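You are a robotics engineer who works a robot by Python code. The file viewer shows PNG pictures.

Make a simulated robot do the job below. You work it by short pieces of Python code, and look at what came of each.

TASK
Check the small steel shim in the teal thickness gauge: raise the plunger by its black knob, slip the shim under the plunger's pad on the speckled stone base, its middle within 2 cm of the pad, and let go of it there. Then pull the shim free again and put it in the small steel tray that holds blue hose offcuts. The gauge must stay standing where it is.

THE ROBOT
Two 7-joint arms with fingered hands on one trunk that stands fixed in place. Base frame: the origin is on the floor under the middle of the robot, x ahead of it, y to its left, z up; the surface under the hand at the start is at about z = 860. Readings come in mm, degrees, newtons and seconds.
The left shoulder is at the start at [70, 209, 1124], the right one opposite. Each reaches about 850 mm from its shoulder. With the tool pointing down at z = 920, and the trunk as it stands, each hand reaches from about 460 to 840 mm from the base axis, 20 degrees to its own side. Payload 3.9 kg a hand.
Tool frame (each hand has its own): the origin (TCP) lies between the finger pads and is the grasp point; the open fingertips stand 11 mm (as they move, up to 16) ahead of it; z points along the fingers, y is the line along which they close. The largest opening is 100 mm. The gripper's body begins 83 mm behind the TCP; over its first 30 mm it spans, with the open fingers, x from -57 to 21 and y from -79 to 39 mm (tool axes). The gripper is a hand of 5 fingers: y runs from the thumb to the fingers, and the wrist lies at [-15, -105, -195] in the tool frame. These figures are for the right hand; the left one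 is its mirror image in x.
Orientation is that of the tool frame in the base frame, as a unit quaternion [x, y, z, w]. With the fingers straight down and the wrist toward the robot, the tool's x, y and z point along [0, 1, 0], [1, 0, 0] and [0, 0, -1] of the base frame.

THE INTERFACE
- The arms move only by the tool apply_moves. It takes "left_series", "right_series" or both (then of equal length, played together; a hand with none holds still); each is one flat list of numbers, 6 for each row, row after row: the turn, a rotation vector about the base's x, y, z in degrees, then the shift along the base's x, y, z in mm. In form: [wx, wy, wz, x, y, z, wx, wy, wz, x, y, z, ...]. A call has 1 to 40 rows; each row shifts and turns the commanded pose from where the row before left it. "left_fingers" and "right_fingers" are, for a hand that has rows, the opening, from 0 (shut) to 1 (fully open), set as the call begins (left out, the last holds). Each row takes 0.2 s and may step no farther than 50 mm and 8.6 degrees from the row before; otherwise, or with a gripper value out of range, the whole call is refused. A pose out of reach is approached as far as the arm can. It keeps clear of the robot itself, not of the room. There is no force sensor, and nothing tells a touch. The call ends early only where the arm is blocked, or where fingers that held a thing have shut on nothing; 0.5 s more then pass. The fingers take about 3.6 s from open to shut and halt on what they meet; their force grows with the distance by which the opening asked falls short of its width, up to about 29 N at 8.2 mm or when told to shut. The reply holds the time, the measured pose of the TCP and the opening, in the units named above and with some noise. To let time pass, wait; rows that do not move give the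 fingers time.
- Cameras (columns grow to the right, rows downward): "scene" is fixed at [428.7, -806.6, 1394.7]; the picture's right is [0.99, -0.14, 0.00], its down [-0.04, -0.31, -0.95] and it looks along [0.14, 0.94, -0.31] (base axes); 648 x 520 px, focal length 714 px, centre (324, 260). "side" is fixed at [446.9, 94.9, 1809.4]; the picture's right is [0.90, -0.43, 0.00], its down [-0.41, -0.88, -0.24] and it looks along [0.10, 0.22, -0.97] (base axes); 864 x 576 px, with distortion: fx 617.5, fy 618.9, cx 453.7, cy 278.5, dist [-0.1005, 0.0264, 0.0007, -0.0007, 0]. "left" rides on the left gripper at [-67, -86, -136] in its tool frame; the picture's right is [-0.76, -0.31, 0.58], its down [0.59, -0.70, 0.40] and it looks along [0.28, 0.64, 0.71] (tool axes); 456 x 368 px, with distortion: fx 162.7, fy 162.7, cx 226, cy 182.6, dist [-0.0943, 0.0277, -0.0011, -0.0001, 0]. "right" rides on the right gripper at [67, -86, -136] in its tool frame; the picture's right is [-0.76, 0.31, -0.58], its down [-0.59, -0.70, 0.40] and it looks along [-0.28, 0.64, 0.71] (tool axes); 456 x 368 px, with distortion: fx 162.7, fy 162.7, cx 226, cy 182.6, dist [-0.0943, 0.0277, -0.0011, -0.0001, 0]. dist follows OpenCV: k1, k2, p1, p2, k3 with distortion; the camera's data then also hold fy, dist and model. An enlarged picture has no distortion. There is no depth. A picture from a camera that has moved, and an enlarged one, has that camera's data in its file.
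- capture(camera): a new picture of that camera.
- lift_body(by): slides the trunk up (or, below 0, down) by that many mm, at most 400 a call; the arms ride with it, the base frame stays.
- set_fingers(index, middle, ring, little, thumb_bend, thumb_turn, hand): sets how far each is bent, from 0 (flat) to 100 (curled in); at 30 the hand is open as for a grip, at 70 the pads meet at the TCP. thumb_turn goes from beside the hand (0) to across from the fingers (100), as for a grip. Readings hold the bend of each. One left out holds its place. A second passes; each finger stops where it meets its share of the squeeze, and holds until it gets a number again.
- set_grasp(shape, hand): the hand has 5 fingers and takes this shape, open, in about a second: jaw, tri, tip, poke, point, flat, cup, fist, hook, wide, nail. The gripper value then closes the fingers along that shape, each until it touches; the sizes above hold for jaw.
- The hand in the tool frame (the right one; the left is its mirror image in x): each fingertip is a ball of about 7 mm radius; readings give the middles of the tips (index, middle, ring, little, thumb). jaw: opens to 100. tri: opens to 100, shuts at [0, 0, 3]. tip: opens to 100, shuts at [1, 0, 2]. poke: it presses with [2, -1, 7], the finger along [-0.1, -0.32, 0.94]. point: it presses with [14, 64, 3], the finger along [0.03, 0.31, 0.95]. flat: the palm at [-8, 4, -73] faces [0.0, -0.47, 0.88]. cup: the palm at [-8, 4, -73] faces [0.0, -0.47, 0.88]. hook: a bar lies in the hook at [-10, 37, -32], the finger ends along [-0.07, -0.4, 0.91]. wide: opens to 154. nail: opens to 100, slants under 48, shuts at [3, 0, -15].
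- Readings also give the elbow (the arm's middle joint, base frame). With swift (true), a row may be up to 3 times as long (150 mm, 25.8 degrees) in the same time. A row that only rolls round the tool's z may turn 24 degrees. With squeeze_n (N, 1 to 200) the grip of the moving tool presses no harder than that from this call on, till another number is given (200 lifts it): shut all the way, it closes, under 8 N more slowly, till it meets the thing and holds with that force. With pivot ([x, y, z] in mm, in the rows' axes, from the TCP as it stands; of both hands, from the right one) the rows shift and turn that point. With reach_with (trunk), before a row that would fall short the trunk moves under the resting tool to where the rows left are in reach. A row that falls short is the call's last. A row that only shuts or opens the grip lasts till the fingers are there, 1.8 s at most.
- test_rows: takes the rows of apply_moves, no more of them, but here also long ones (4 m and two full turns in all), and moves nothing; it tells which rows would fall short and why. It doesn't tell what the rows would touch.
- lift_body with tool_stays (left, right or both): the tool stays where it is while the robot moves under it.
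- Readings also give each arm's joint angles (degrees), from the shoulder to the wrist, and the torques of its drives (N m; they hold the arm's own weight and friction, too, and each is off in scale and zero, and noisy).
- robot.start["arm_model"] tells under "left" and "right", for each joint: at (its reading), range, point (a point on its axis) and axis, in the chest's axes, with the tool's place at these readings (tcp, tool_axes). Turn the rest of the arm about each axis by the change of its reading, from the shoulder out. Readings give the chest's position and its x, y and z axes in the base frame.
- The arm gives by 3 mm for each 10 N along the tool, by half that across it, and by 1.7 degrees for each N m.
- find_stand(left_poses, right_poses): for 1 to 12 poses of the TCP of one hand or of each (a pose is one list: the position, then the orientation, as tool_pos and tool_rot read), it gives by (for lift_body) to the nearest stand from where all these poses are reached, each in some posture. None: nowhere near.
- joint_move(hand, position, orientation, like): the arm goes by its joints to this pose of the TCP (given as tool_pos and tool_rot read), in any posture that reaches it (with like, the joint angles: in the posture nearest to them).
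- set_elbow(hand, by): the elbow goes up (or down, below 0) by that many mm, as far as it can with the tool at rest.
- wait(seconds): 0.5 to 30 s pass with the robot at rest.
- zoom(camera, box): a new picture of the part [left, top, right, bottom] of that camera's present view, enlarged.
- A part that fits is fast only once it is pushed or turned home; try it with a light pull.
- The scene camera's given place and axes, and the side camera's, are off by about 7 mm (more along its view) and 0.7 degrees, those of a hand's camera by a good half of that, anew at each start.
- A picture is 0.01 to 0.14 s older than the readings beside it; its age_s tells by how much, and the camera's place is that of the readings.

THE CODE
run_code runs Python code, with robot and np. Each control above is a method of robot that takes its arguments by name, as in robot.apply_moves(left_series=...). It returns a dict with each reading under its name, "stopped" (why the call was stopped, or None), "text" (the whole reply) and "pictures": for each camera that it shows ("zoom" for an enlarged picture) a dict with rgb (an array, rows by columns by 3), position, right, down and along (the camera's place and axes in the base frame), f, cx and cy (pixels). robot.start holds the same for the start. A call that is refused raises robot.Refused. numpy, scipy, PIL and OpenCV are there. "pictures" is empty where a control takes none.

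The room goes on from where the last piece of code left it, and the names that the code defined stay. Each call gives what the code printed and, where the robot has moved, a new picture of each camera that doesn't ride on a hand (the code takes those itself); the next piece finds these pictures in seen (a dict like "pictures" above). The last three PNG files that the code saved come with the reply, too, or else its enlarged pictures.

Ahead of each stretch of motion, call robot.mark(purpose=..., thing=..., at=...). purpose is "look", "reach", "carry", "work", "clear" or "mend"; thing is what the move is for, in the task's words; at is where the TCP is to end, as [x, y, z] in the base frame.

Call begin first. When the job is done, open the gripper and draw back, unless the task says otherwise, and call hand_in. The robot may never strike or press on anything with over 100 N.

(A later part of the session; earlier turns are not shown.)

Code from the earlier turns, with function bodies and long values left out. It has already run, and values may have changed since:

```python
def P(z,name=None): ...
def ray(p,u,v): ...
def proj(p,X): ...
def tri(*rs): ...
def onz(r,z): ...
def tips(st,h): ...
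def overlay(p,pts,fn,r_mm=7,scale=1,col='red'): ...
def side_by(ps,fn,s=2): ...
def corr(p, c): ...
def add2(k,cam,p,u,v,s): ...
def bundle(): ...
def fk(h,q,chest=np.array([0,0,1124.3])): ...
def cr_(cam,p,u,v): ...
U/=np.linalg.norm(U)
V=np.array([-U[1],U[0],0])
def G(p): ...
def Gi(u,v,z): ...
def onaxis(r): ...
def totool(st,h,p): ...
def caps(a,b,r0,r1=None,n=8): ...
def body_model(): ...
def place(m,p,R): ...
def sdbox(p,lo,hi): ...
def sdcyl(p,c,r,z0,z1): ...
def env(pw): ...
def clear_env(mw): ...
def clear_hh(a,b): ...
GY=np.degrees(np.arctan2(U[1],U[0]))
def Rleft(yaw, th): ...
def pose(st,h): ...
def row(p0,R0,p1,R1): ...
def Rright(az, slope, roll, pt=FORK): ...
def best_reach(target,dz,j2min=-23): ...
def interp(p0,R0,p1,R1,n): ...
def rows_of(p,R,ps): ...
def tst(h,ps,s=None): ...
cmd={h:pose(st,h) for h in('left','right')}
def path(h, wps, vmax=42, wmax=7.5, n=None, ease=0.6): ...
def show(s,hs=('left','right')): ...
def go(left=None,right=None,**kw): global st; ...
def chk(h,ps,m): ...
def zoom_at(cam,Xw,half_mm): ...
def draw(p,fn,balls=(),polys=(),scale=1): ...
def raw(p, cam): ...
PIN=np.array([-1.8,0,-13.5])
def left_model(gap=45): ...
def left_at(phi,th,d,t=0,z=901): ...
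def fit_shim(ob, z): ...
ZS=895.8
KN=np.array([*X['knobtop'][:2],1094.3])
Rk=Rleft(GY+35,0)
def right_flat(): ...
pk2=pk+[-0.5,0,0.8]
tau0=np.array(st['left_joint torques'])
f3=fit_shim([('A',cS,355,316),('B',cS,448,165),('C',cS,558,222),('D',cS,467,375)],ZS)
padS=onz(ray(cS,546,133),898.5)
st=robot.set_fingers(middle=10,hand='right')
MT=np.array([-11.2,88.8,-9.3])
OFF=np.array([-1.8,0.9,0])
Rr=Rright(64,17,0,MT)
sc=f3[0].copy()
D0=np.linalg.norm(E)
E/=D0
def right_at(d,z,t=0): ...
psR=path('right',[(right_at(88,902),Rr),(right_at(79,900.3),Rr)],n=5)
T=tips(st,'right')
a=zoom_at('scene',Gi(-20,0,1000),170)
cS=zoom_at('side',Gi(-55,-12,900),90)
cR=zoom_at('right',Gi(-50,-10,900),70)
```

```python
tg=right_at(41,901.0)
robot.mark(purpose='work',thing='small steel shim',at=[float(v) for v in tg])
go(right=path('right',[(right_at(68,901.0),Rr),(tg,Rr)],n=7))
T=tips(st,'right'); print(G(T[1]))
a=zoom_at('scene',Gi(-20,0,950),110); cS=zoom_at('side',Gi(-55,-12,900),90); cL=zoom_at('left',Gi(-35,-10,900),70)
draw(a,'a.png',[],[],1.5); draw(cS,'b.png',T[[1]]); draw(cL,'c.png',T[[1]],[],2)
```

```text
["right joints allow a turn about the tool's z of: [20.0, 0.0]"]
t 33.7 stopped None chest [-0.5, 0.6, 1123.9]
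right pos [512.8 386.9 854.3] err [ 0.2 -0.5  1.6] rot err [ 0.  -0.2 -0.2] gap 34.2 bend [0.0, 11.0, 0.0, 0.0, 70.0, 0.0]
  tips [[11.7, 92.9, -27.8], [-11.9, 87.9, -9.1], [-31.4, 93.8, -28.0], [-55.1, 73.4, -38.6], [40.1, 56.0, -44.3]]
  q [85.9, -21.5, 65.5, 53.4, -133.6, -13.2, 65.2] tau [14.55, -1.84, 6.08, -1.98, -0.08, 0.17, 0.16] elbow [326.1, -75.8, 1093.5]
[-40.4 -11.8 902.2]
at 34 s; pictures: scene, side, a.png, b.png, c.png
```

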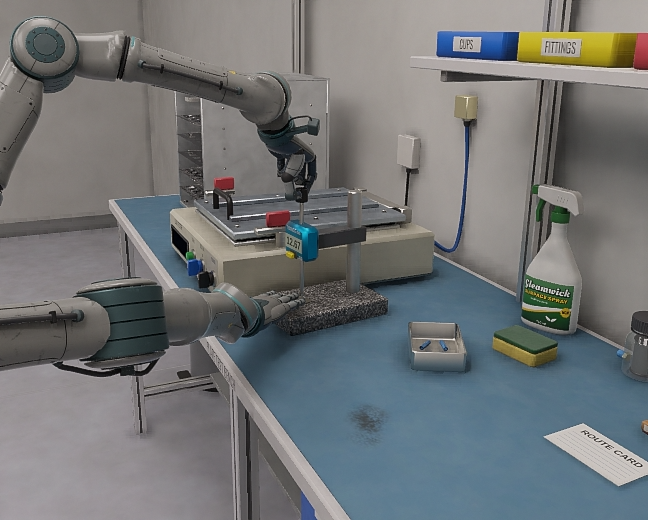

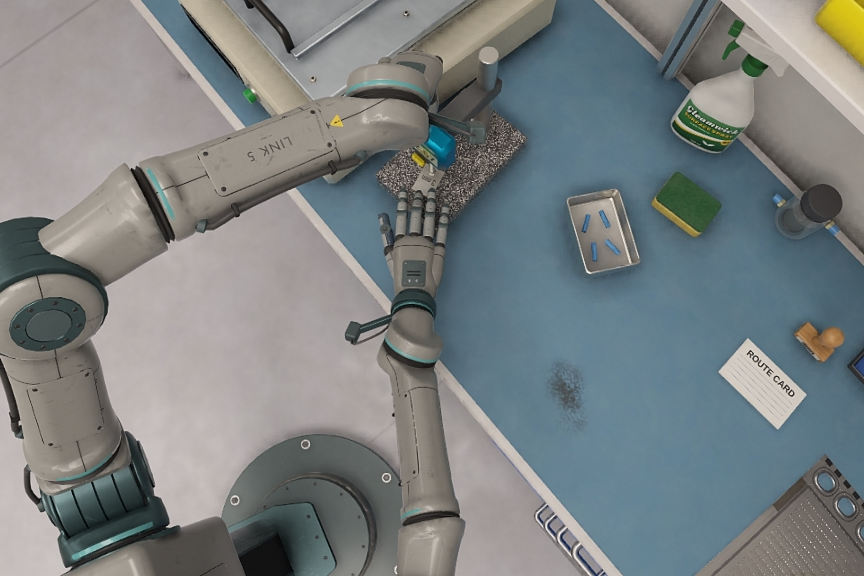

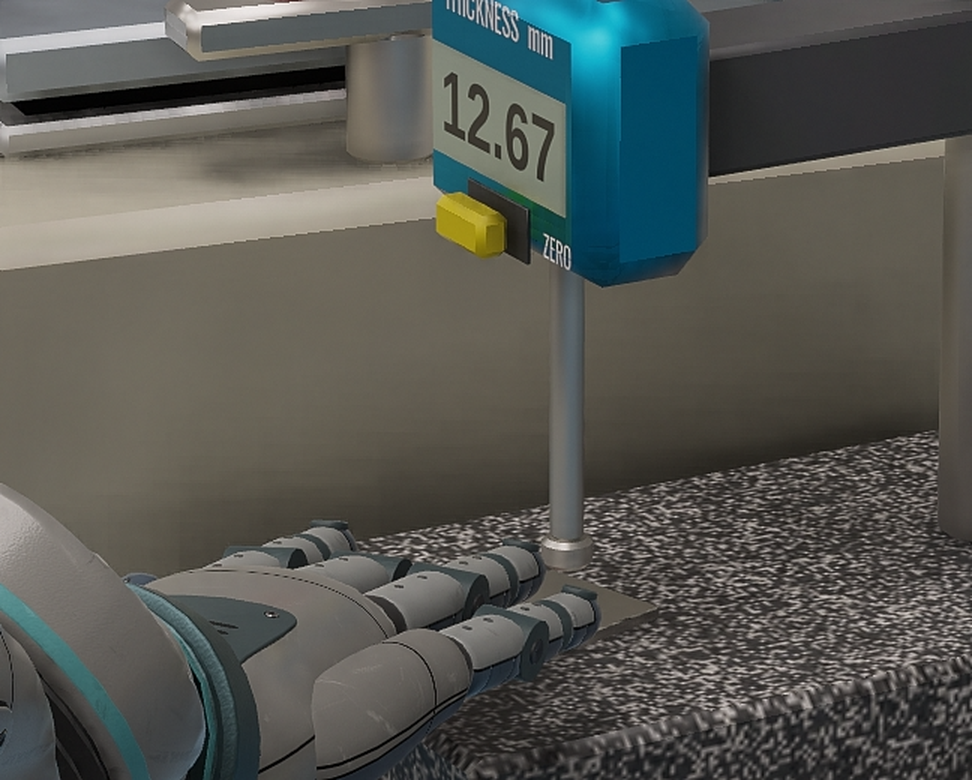

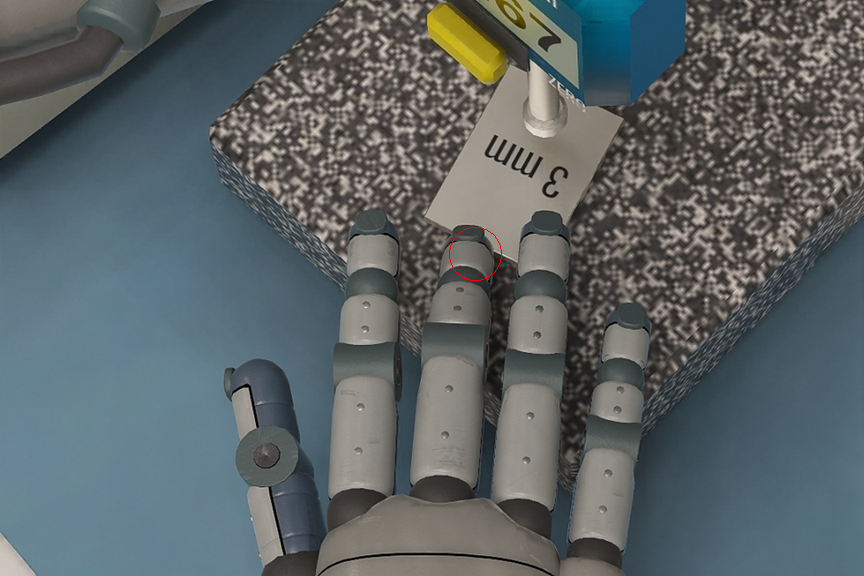

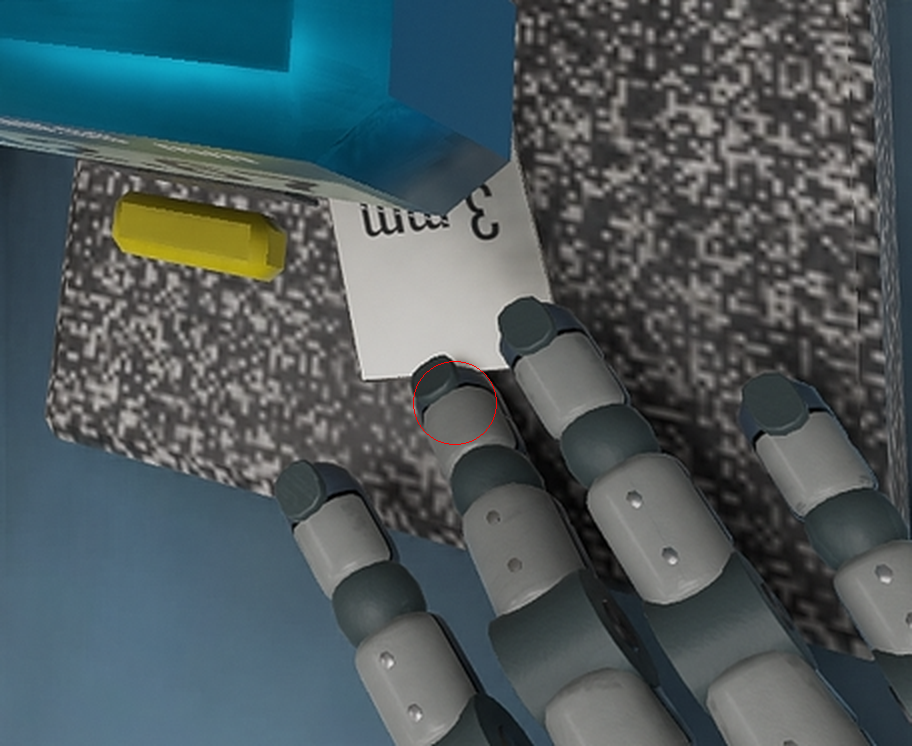

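```python
f4=fit_shim([('A',cS,425,214),('C',cS,623,120)],ZS); off=np.linalg.norm((f4[0]-padS)[:2])
print(G(f4[0]),f4[1]-GY,f4[2],'offset',off)
assert off<15
tg=right_at(42,916)
robot.mark(purpose='clear',thing='small steel shim',at=[float(v) for v in tg])
go(right=path('right',[(right_at(44,906),Rr),(tg,Rr)],n=4),left=path('left',[(pk2+[0,0,2.2],Rk)],n=4))
robot.mark(purpose='clear',thing='black knob of the plunger',at=[float(v) for v in cmd['left'][0]])
go(left=[cmd['left']],left_fingers=0.36)
st=robot.wait(seconds=1.5)
a=zoom_at('scene',Gi(-10,0,1000),160); cS=zoom_at('side',Gi(-55,-12,900),90); b=zoom_at('left',KN+[0,0,5],55)
draw(a,'a.png',[],[],1.5); draw(cS,'b.png'); draw(b,'c.png',[],[],2)
```

```text
[-11.7  -2.4 895.8] 14.591389822576776 0.45 offset 10.44185692907942
["left joints allow a turn about the tool's z of: [120.0, -70.0]", "right joints allow a turn about the tool's z of: [30.0, 0.0]"]
t 35.6 stopped None chest [-0.7, 0.4, 1123.9]
left pos [ 587.5  473.8 1083. ] err [-0.4 -1.4 -0.8] rot err [ 0.  -0.3  0.1] gap 18.7 bend [73.0, 100.0, 100.0, 100.0, 47.0, 100.0]
  tips [[-2.2, 16.1, -13.7], [7.6, -15.4, -49.6], [23.0, -19.0, -54.1], [30.6, -16.4, -63.2], [-2.0, -18.0, -14.4]]
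  q [158.1, 25.4, -5.5, 82.7, -41.2, -60.5, 82.4] tau [15.68, -9.18, 5.47, -9.31, -0.88, 0.7, 0.1] elbow [195.6, 332.5, 1353.6]
right pos [512.3 385.9 867.8] err [ 0.5 -1.   0.1] rot err [-0.  -0.  -0.2] gap 34.2 bend [0.0, 10.0, 0.0, 0.0, 70.0, 0.0]
  tips [[11.7, 92.9, -27.8], [-10.3, 89.1, -9.4], [-31.4, 93.8, -28.0], [-55.1, 73.4, -38.6], [40.1, 56.0, -44.3]]
  q [88.6, -21.2, 65.3, 55.1, -130.8, -13.8, 65.2] tau [15.85, -2.15, 6.59, -2.88, -0.03, 0.36, 0.08] elbow [326.5, -81.2, 1105.0]
["left joints allow a turn about the tool's z of: [120.0, -70.0]"]
t 36.9 stopped None chest [0.2, 0.7, 1123.9]
left pos [ 588.9  474.9 1083.9] err [ 1.  -0.3  0.1] rot err [ 0.  -0.3  0.1] gap 36.1 bend [67.0, 92.0, 94.0, 97.0, 45.0, 100.0]
  tips [[-2.3, 24.7, -13.9], [9.0, -11.4, -33.9], [23.9, -17.2, -43.3], [33.0, -17.4, -50.2], [-2.4, -25.3, -14.4]]
  q [157.9, 25.4, -5.5, 82.6, -41.2, -60.4, 82.4] tau [15.79, -8.89, 5.26, -8.54, -0.65, 0.23, 0.02] elbow [197.1, 332.9, 1352.4]
at 39 s; pictures: scene, side, a.png, b.png, c.png
```

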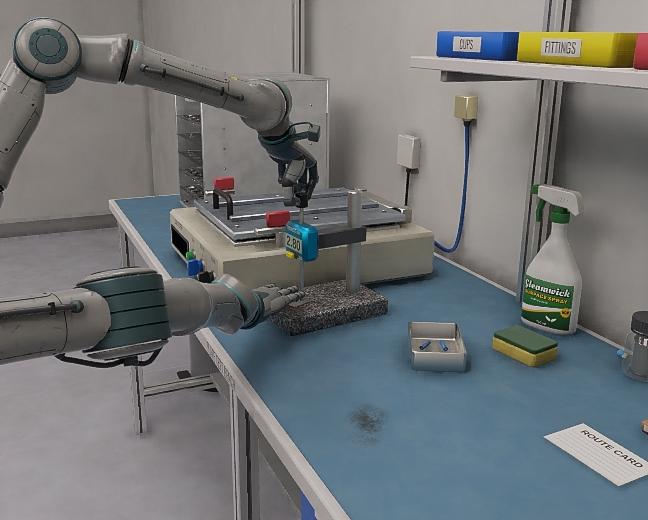

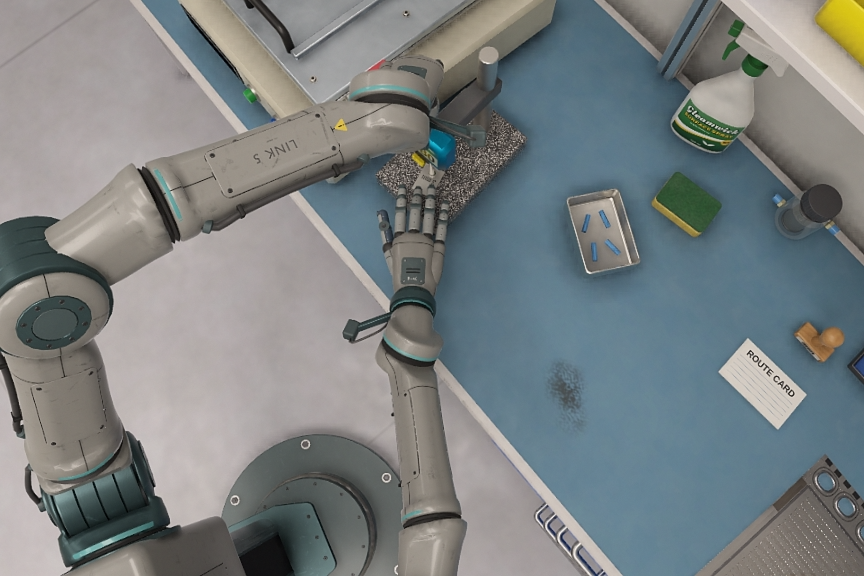

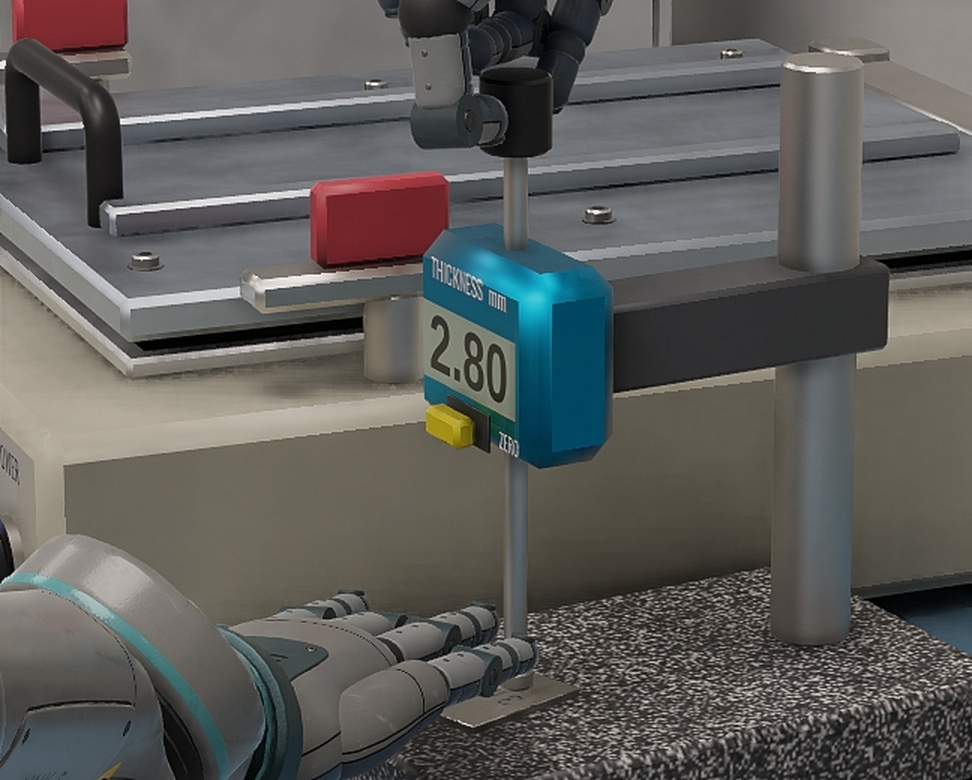

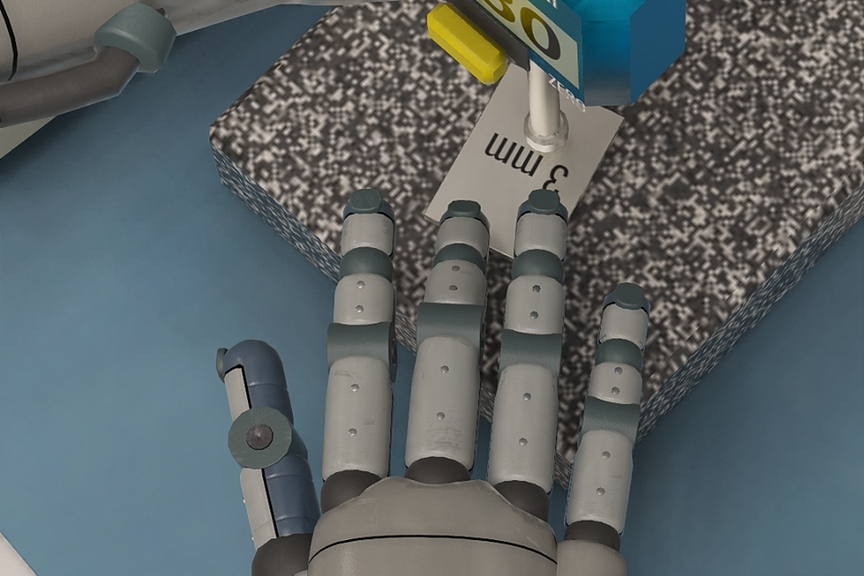

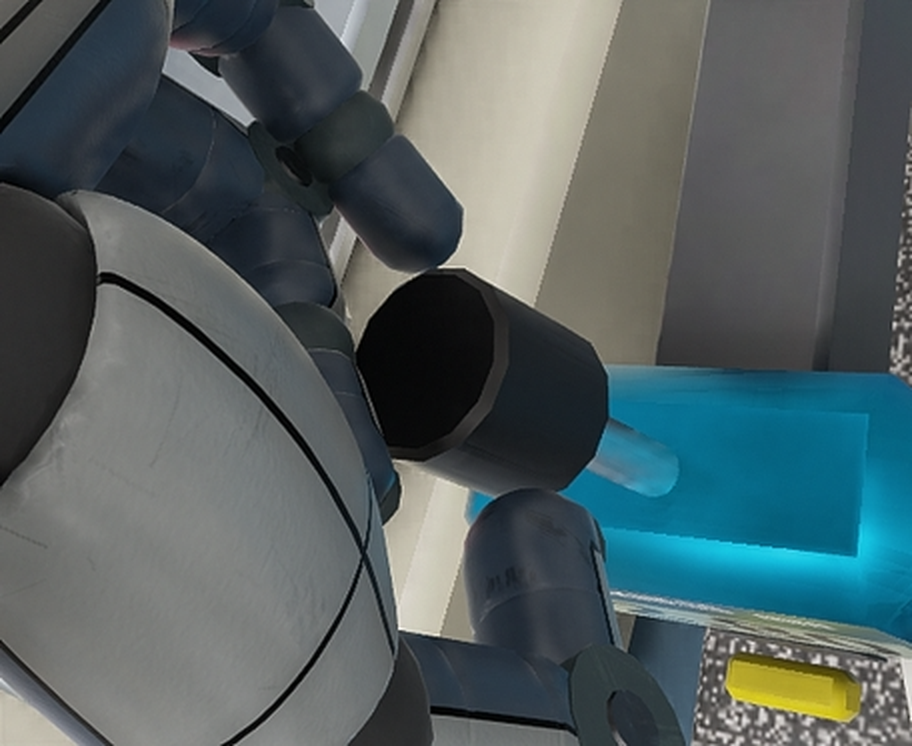

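```python
a=zoom_at('scene',KN+[0,0,5],60); draw(a,'a.png',[],[],1.5)
E2=np.cos(np.radians(20))*U+np.sin(np.radians(20))*V
pt=right_at(30,901.0)
psA=path('right',[(right_at(30,910),Rr),(pt,Rr)],n=4)
print(robot.test_rows(right_series=rows_of(*cmd['right'],psA+[(pt-k*E2,Rr) for k in(10,20,30)]))['text'])
for th in(10,12,14,16):
    Rq=Rleft(GY+104.6,th); q=f4[0]-30*E2+2.5*E; q[2]=903
    print(th,G(q),{k:v for k,v in clear_env(place(left_model(),q-Rq@PIN,Rq)).items() if v[0]<25})
print(G(pt-30*E2+Rr@MT+OFF))
```

```text
every row is in reach
right fingertips at the last pose, as now bent (base frame): [[520.0, 442.0, 919.0], [543.0, 435.0, 901.0], [560.0, 423.0, 919.0], [570.0, 391.0, 920.0], [477.0, 418.0, 917.0]]
10 [-37.4 -12.2 903. ] {'head': (7.5, 'palm'), 'btn': (3.0, 'palm')}
12 [-37.4 -12.2 903. ] {'head': (10.8, 'palm'), 'btn': (5.9, 'palm')}
14 [-37.4 -12.2 903. ] {'head': (14.0, 'palm'), 'btn': (8.7, 'palm')}
16 [-37.4 -12.2 903. ] {'head': (17.3, 'palm'), 'btn': (11.5, 'palm')}
[-59.  -16.8 901. ]
at 39 s; pictures: scene, side, a.png
```

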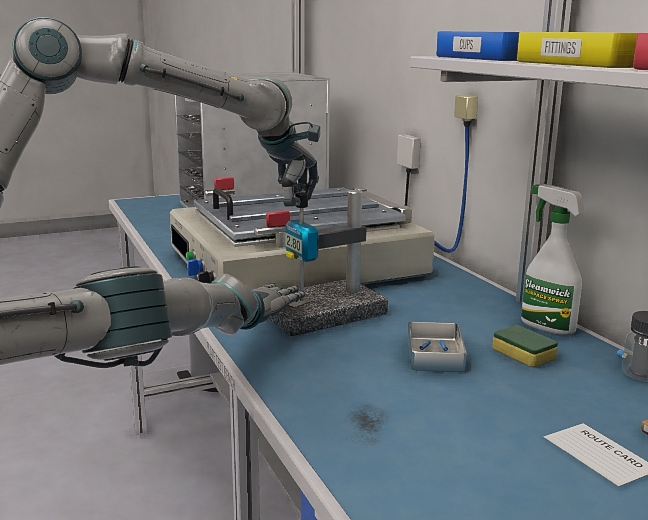

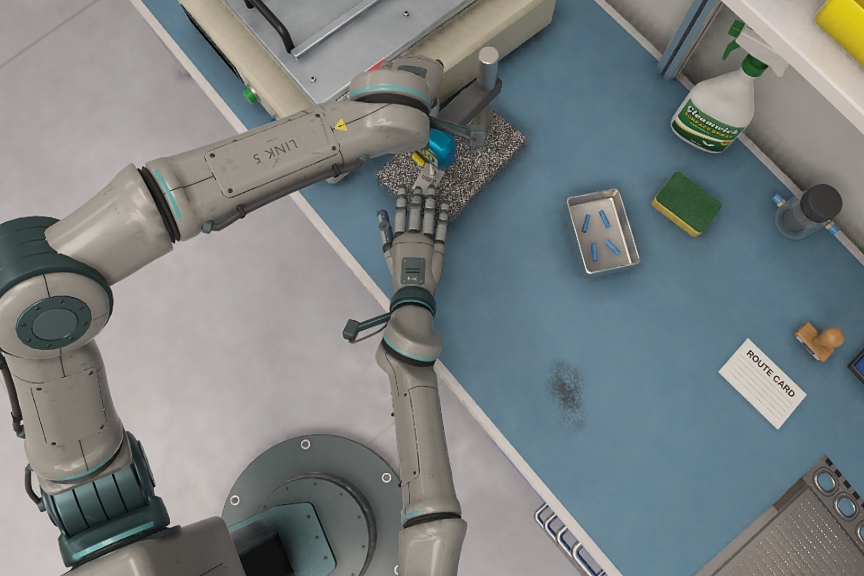

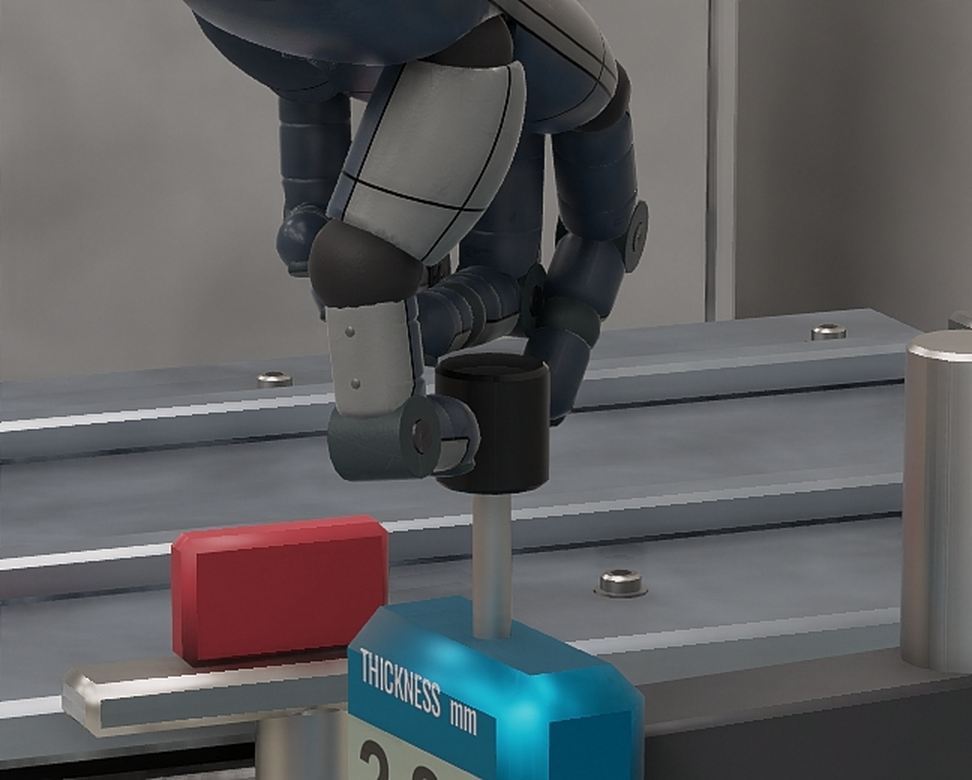

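```python
pt=right_at(29.5,901.0)
robot.mark(purpose='reach',thing='small steel shim',at=[float(v) for v in pt])
psA=path('right',[(right_at(29.5,910),Rr),(pt,Rr)],n=6)
go(left=[cmd['left']]*6,right=psA,left_fingers=0.0,squeeze_n=9)
assert 12<st['left_finger_gap']<25
robot.mark(purpose='work',thing='black knob of the plunger',at=[float(v) for v in pk2+[0,0,9]])
go(left=path('left',[(pk2+[0,0,9],Rk)],n=2))
T=tips(st,'right'); print(G(T[1]))
a=zoom_at('scene',Gi(-20,0,950),110); cS=zoom_at('side',Gi(-55,-12,900),90); cL=zoom_at('left',Gi(-35,-10,900),70)
draw(a,'a.png',[],[],1.5); draw(cS,'b.png',T[[1]]); draw(cL,'c.png',T[[1]],[],2)
```

```text
["left joints allow a turn about the tool's z of: [120.0, -70.0]", "right joints allow a turn about the tool's z of: [10.0, 0.0]"]
t 41.6 stopped None chest [-0.1, 0.4, 1123.4]
left pos [ 588.5  475.  1084.3] err [ 0.6 -0.2  0.5] rot err [-0.1 -0.3  0.1] gap 18.4 bend [73.0, 99.0, 100.0, 100.0, 47.0, 100.0]
  tips [[-3.8, 15.4, -13.9], [8.2, -14.5, -45.2], [23.4, -19.3, -51.4], [31.1, -16.4, -60.0], [-2.2, -18.8, -15.4]]
  q [158.0, 25.5, -5.4, 82.4, -40.9, -60.7, 82.2] tau [15.63, -8.5, 4.94, -8.45, -0.91, 0.51, 0.11] elbow [195.0, 333.5, 1350.6]
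right pos [521.1 393.5 853.7] err [-1.1 -0.2  1. ] rot err [ 0.1 -0.3 -0.1] gap 34.2 bend [0.0, 10.0, 0.0, 0.0, 70.0, 0.0]
  tips [[11.7, 92.9, -27.8], [-10.3, 89.1, -9.4], [-31.4, 93.8, -28.0], [-55.1, 73.4, -38.6], [40.1, 56.0, -44.3]]
  q [74.5, -21.5, 82.0, 47.2, -119.3, -19.0, 31.7] tau [14.25, -4.19, 4.96, 0.61, 0.08, 0.13, 0.08] elbow [320.0, -77.2, 1050.5]
["left joints allow a turn about the tool's z of: [110.0, -70.0]"]
t 42.5 stopped None chest [0.0, 0.4, 1123.4]
left pos [ 589.   474.  1090.9] err [ 1.1 -1.2  0.3] rot err [-0.2 -0.3  0.1] gap 17.3 bend [73.0, 100.0, 100.0, 100.0, 47.0, 100.0]
  tips [[-3.9, 16.5, -13.8], [8.4, -15.1, -49.3], [23.0, -19.2, -54.6], [32.8, -16.4, -62.4], [-2.8, -19.3, -14.1]]
  q [158.2, 25.4, -5.2, 81.6, -40.0, -61.7, 81.7] tau [16.33, -9.53, 5.18, -9.85, -1.02, 0.52, 0.05] elbow [193.1, 336.0, 1353.0]
[-28.9  -7.1 903.8]
at 43 s; pictures: scene, side, a.png, b.png, c.png
```

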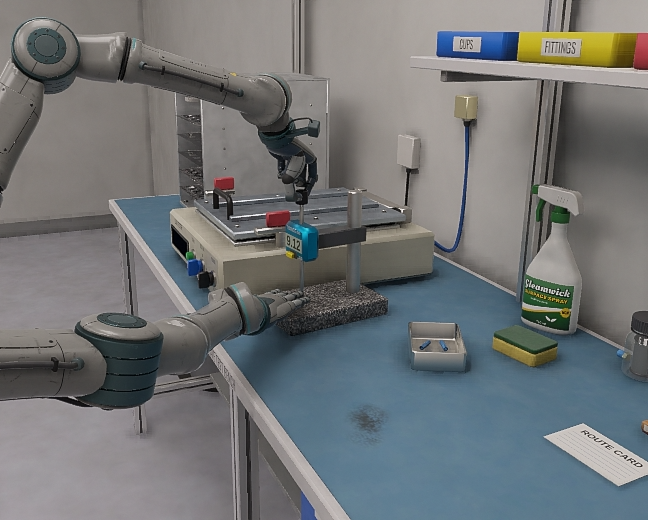

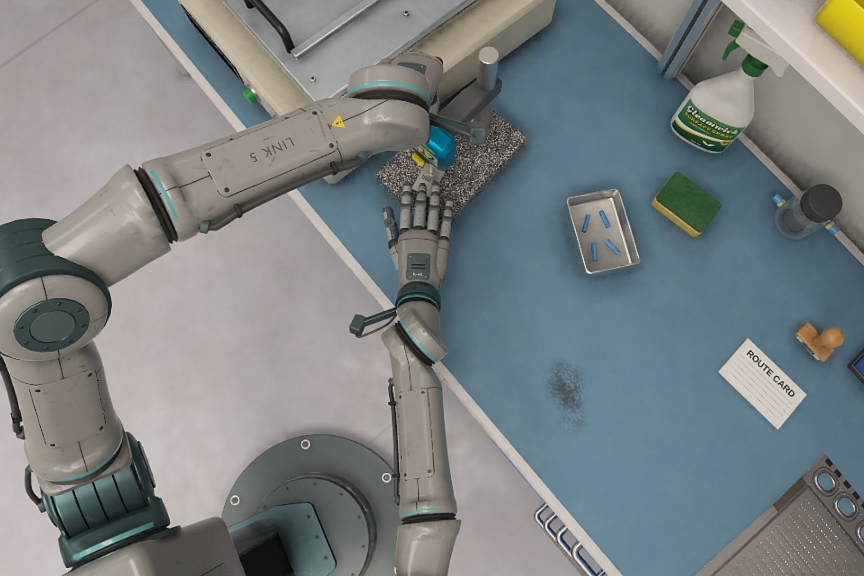

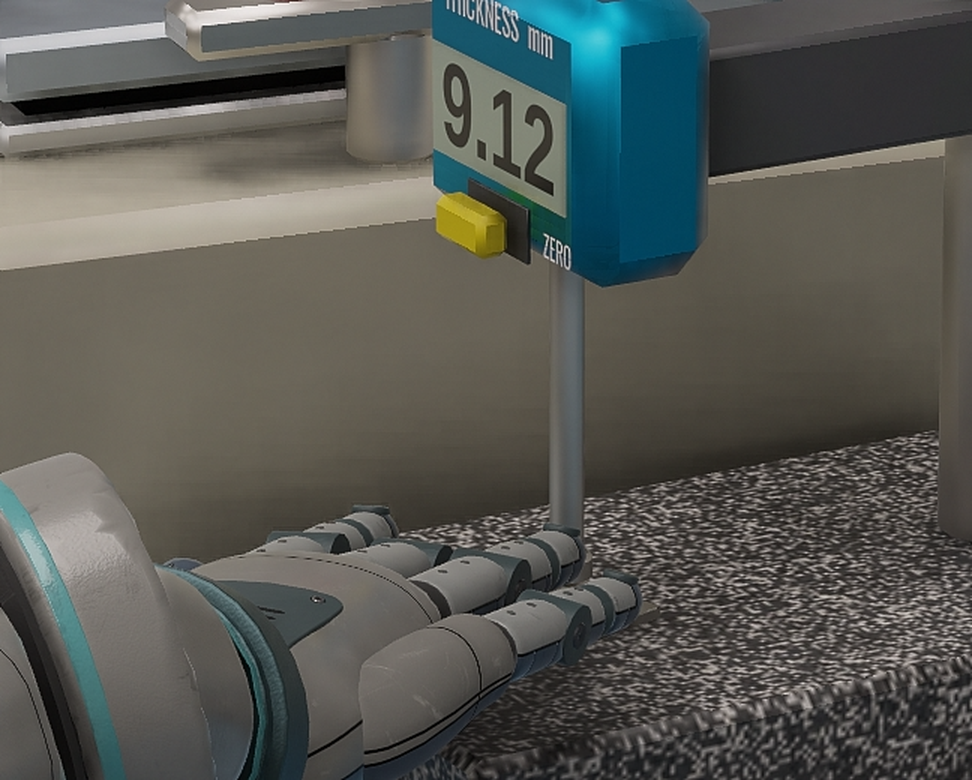

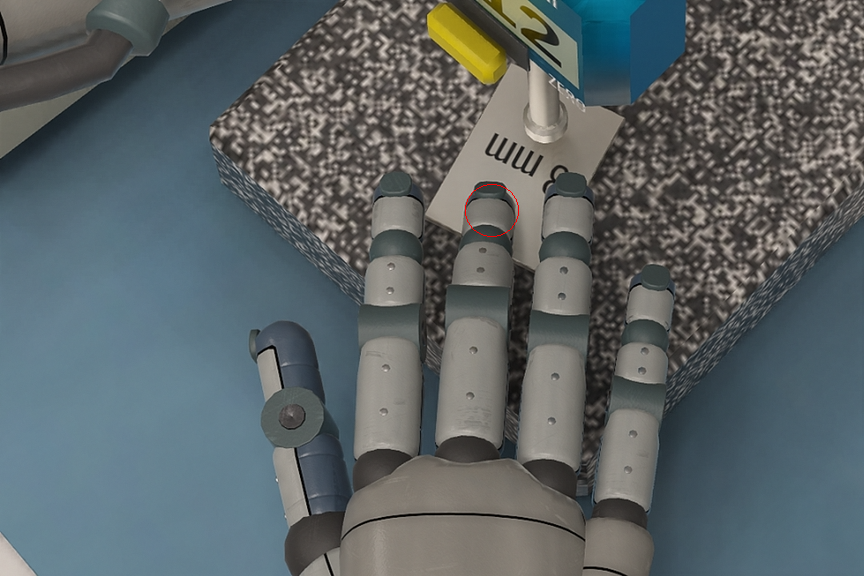

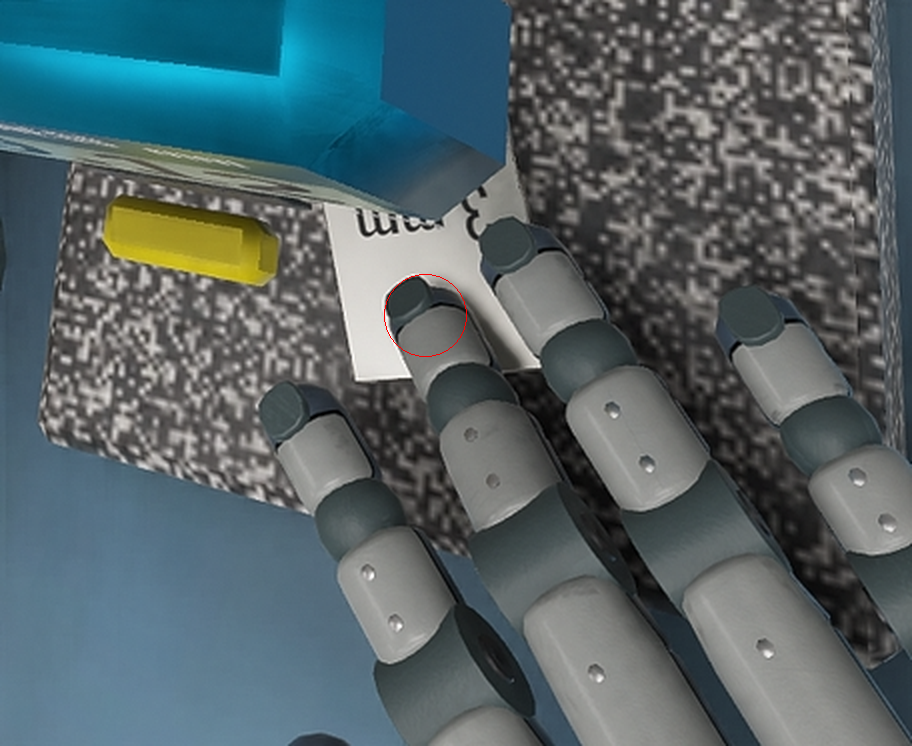

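```python
pe=pt-31.5*E2+[0,0,-0.3]
robot.mark(purpose='work',thing='small steel shim',at=[float(v) for v in pe])
go(right=path('right',[(pt-6*E2+[0,0,-0.6],Rr),(pe,Rr)],n=7))
T=tips(st,'right'); print(G(T[1]))
a=zoom_at('scene',Gi(-20,0,950),110); cS=zoom_at('side',Gi(-55,-12,900),90); cL=zoom_at('left',Gi(-45,-10,900),70)
draw(a,'a.png',[],[],1.5); draw(cS,'b.png',T[[1]]); draw(cL,'c.png',T[[1]],[],2)
```

```text
["right joints allow a turn about the tool's z of: [20.0, -10.0]"]
t 44.4 stopped None chest [0.0, 0.4, 1123.4]
right pos [500.  371.  852.3] err [ 1.  -1.5 -0.1] rot err [ 0.1 -0.3  0. ] gap 34.2 bend [0.0, 8.0, 0.0, 0.0, 70.0, 0.0]
  tips [[11.7, 92.9, -27.8], [-13.3, 90.9, -10.8], [-31.4, 93.8, -28.0], [-55.1, 73.4, -38.6], [40.1, 56.0, -44.3]]
  q [70.6, -13.3, 86.8, 62.0, -134.8, -26.4, 44.5] tau [13.62, -3.77, 6.15, 1.5, 0.08, 0.14, 0.08] elbow [326.1, -113.7, 1030.9]
[-56.3 -21.2 903.3]
at 44 s; pictures: scene, side, a.png, b.png, c.png
```

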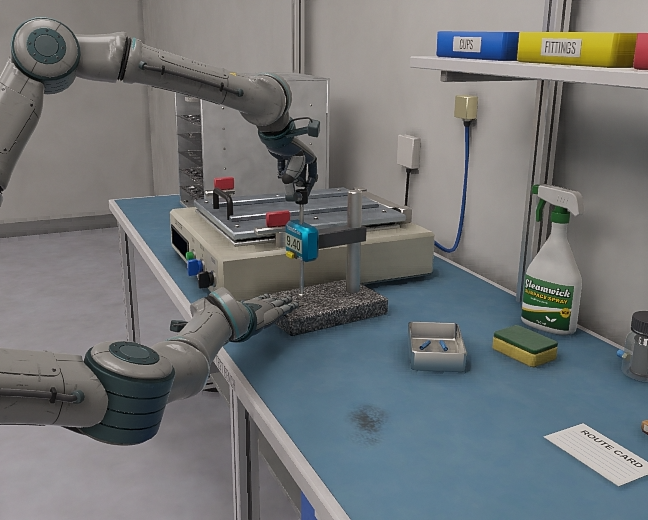

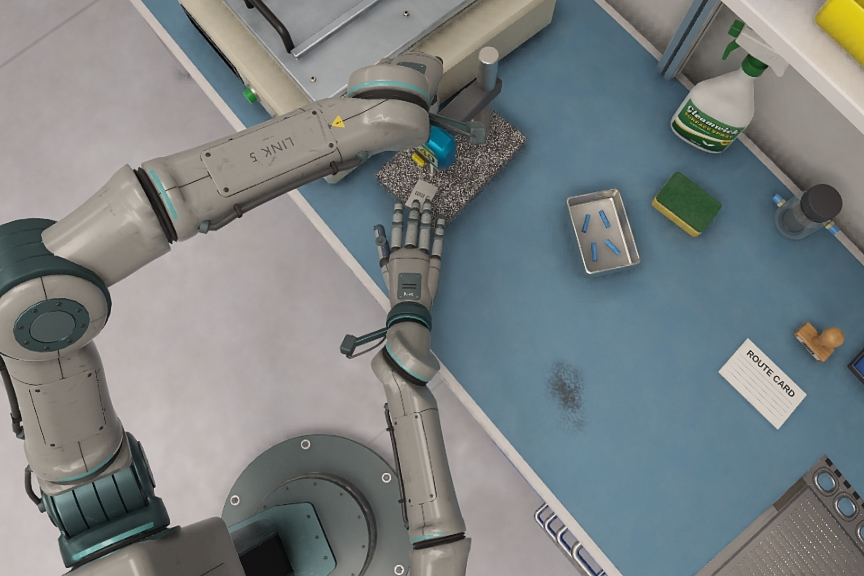

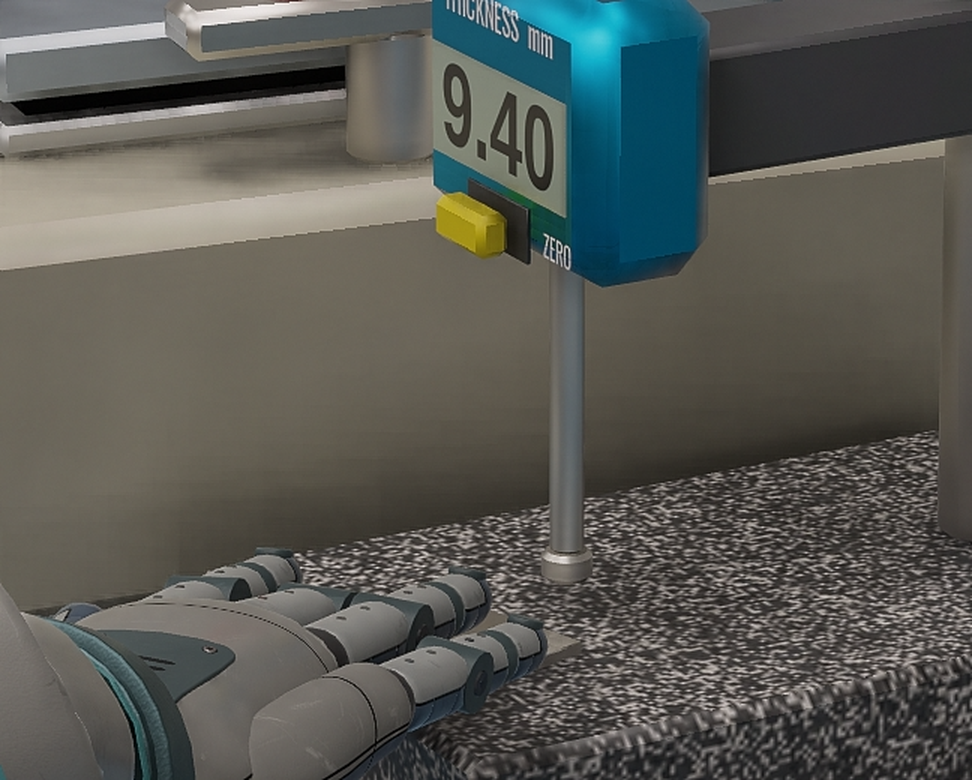

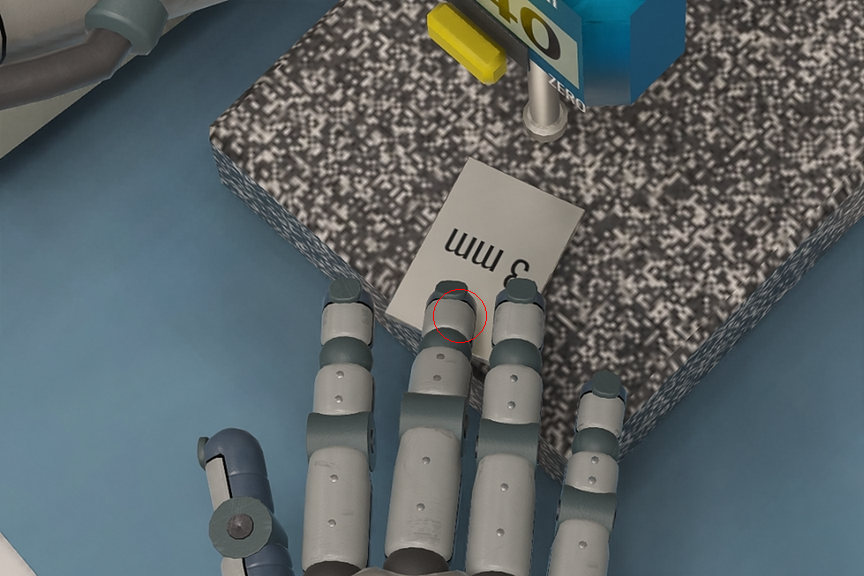

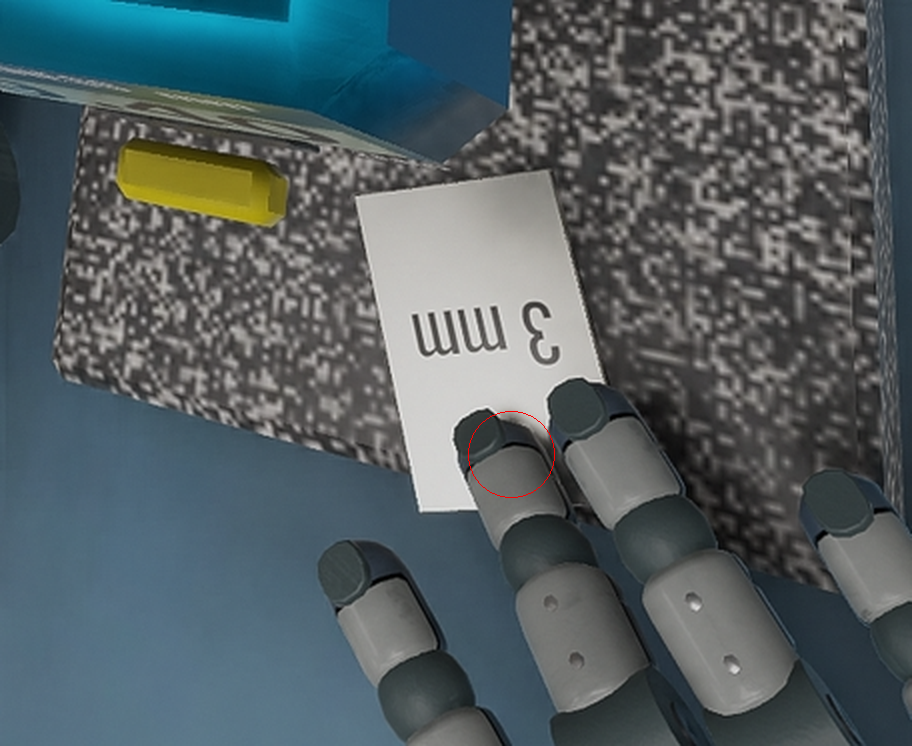

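```python
robot.mark(purpose='work',thing='black knob of the plunger',at=[float(v) for v in pk2])
go(left=path('left',[(pk2+[0,0,0.2],Rk)],n=3),right=path('right',[(pe+[0,0,10],Rr),(pe+[0,0,22]-8*E2,Rr)],n=3))
cS=zoom_at('side',Gi(-55,-12,900),90); cL=zoom_at('left',Gi(-45,-10,900),70); a=zoom_at('scene',Gi(-20,0,950),110)
draw(a,'a.png',[],[],1.5); draw(cS,'b.png'); draw(cL,'c.png',[],[],2)
```

```text
["left joints allow a turn about the tool's z of: [120.0, -70.0]", "right joints allow a turn about the tool's z of: [30.0, -10.0]"]
t 45.7 stopped None chest [0.0, 0.5, 1123.6]
left pos [ 588.8  474.2 1081.7] err [ 0.9 -1.  -0.1] rot err [-0.1 -0.3  0.1] gap 17.3 bend [73.0, 100.0, 100.0, 100.0, 47.0, 100.0]
  tips [[-3.9, 16.5, -13.8], [8.4, -15.1, -49.3], [23.0, -19.2, -54.6], [32.8, -16.4, -62.4], [-3.9, -17.8, -13.9]]
  q [157.8, 25.2, -5.7, 82.6, -40.9, -60.1, 82.2] tau [15.5, -9.17, 5.03, -9.21, -0.95, 0.59, 0.08] elbow [194.0, 336.0, 1350.3]
right pos [493.3 367.8 872.8] err [ 0.3  0.7 -1.6] rot err [-0.3 -0.1 -0.2] gap 34.2 bend [0.0, 11.0, 0.0, 0.0, 70.0, 0.0]
  tips [[11.7, 92.9, -27.8], [-10.9, 87.9, -9.9], [-31.4, 93.8, -28.0], [-55.1, 73.4, -38.6], [40.1, 56.0, -44.3]]
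  q [71.6, -11.0, 89.2, 67.2, -133.0, -31.1, 45.2] tau [15.58, -5.66, 7.71, 2.63, -0.08, 0.56, 0.16] elbow [331.4, -123.8, 1036.0]
at 46 s; pictures: scene, side, a.png, b.png, c.png
```

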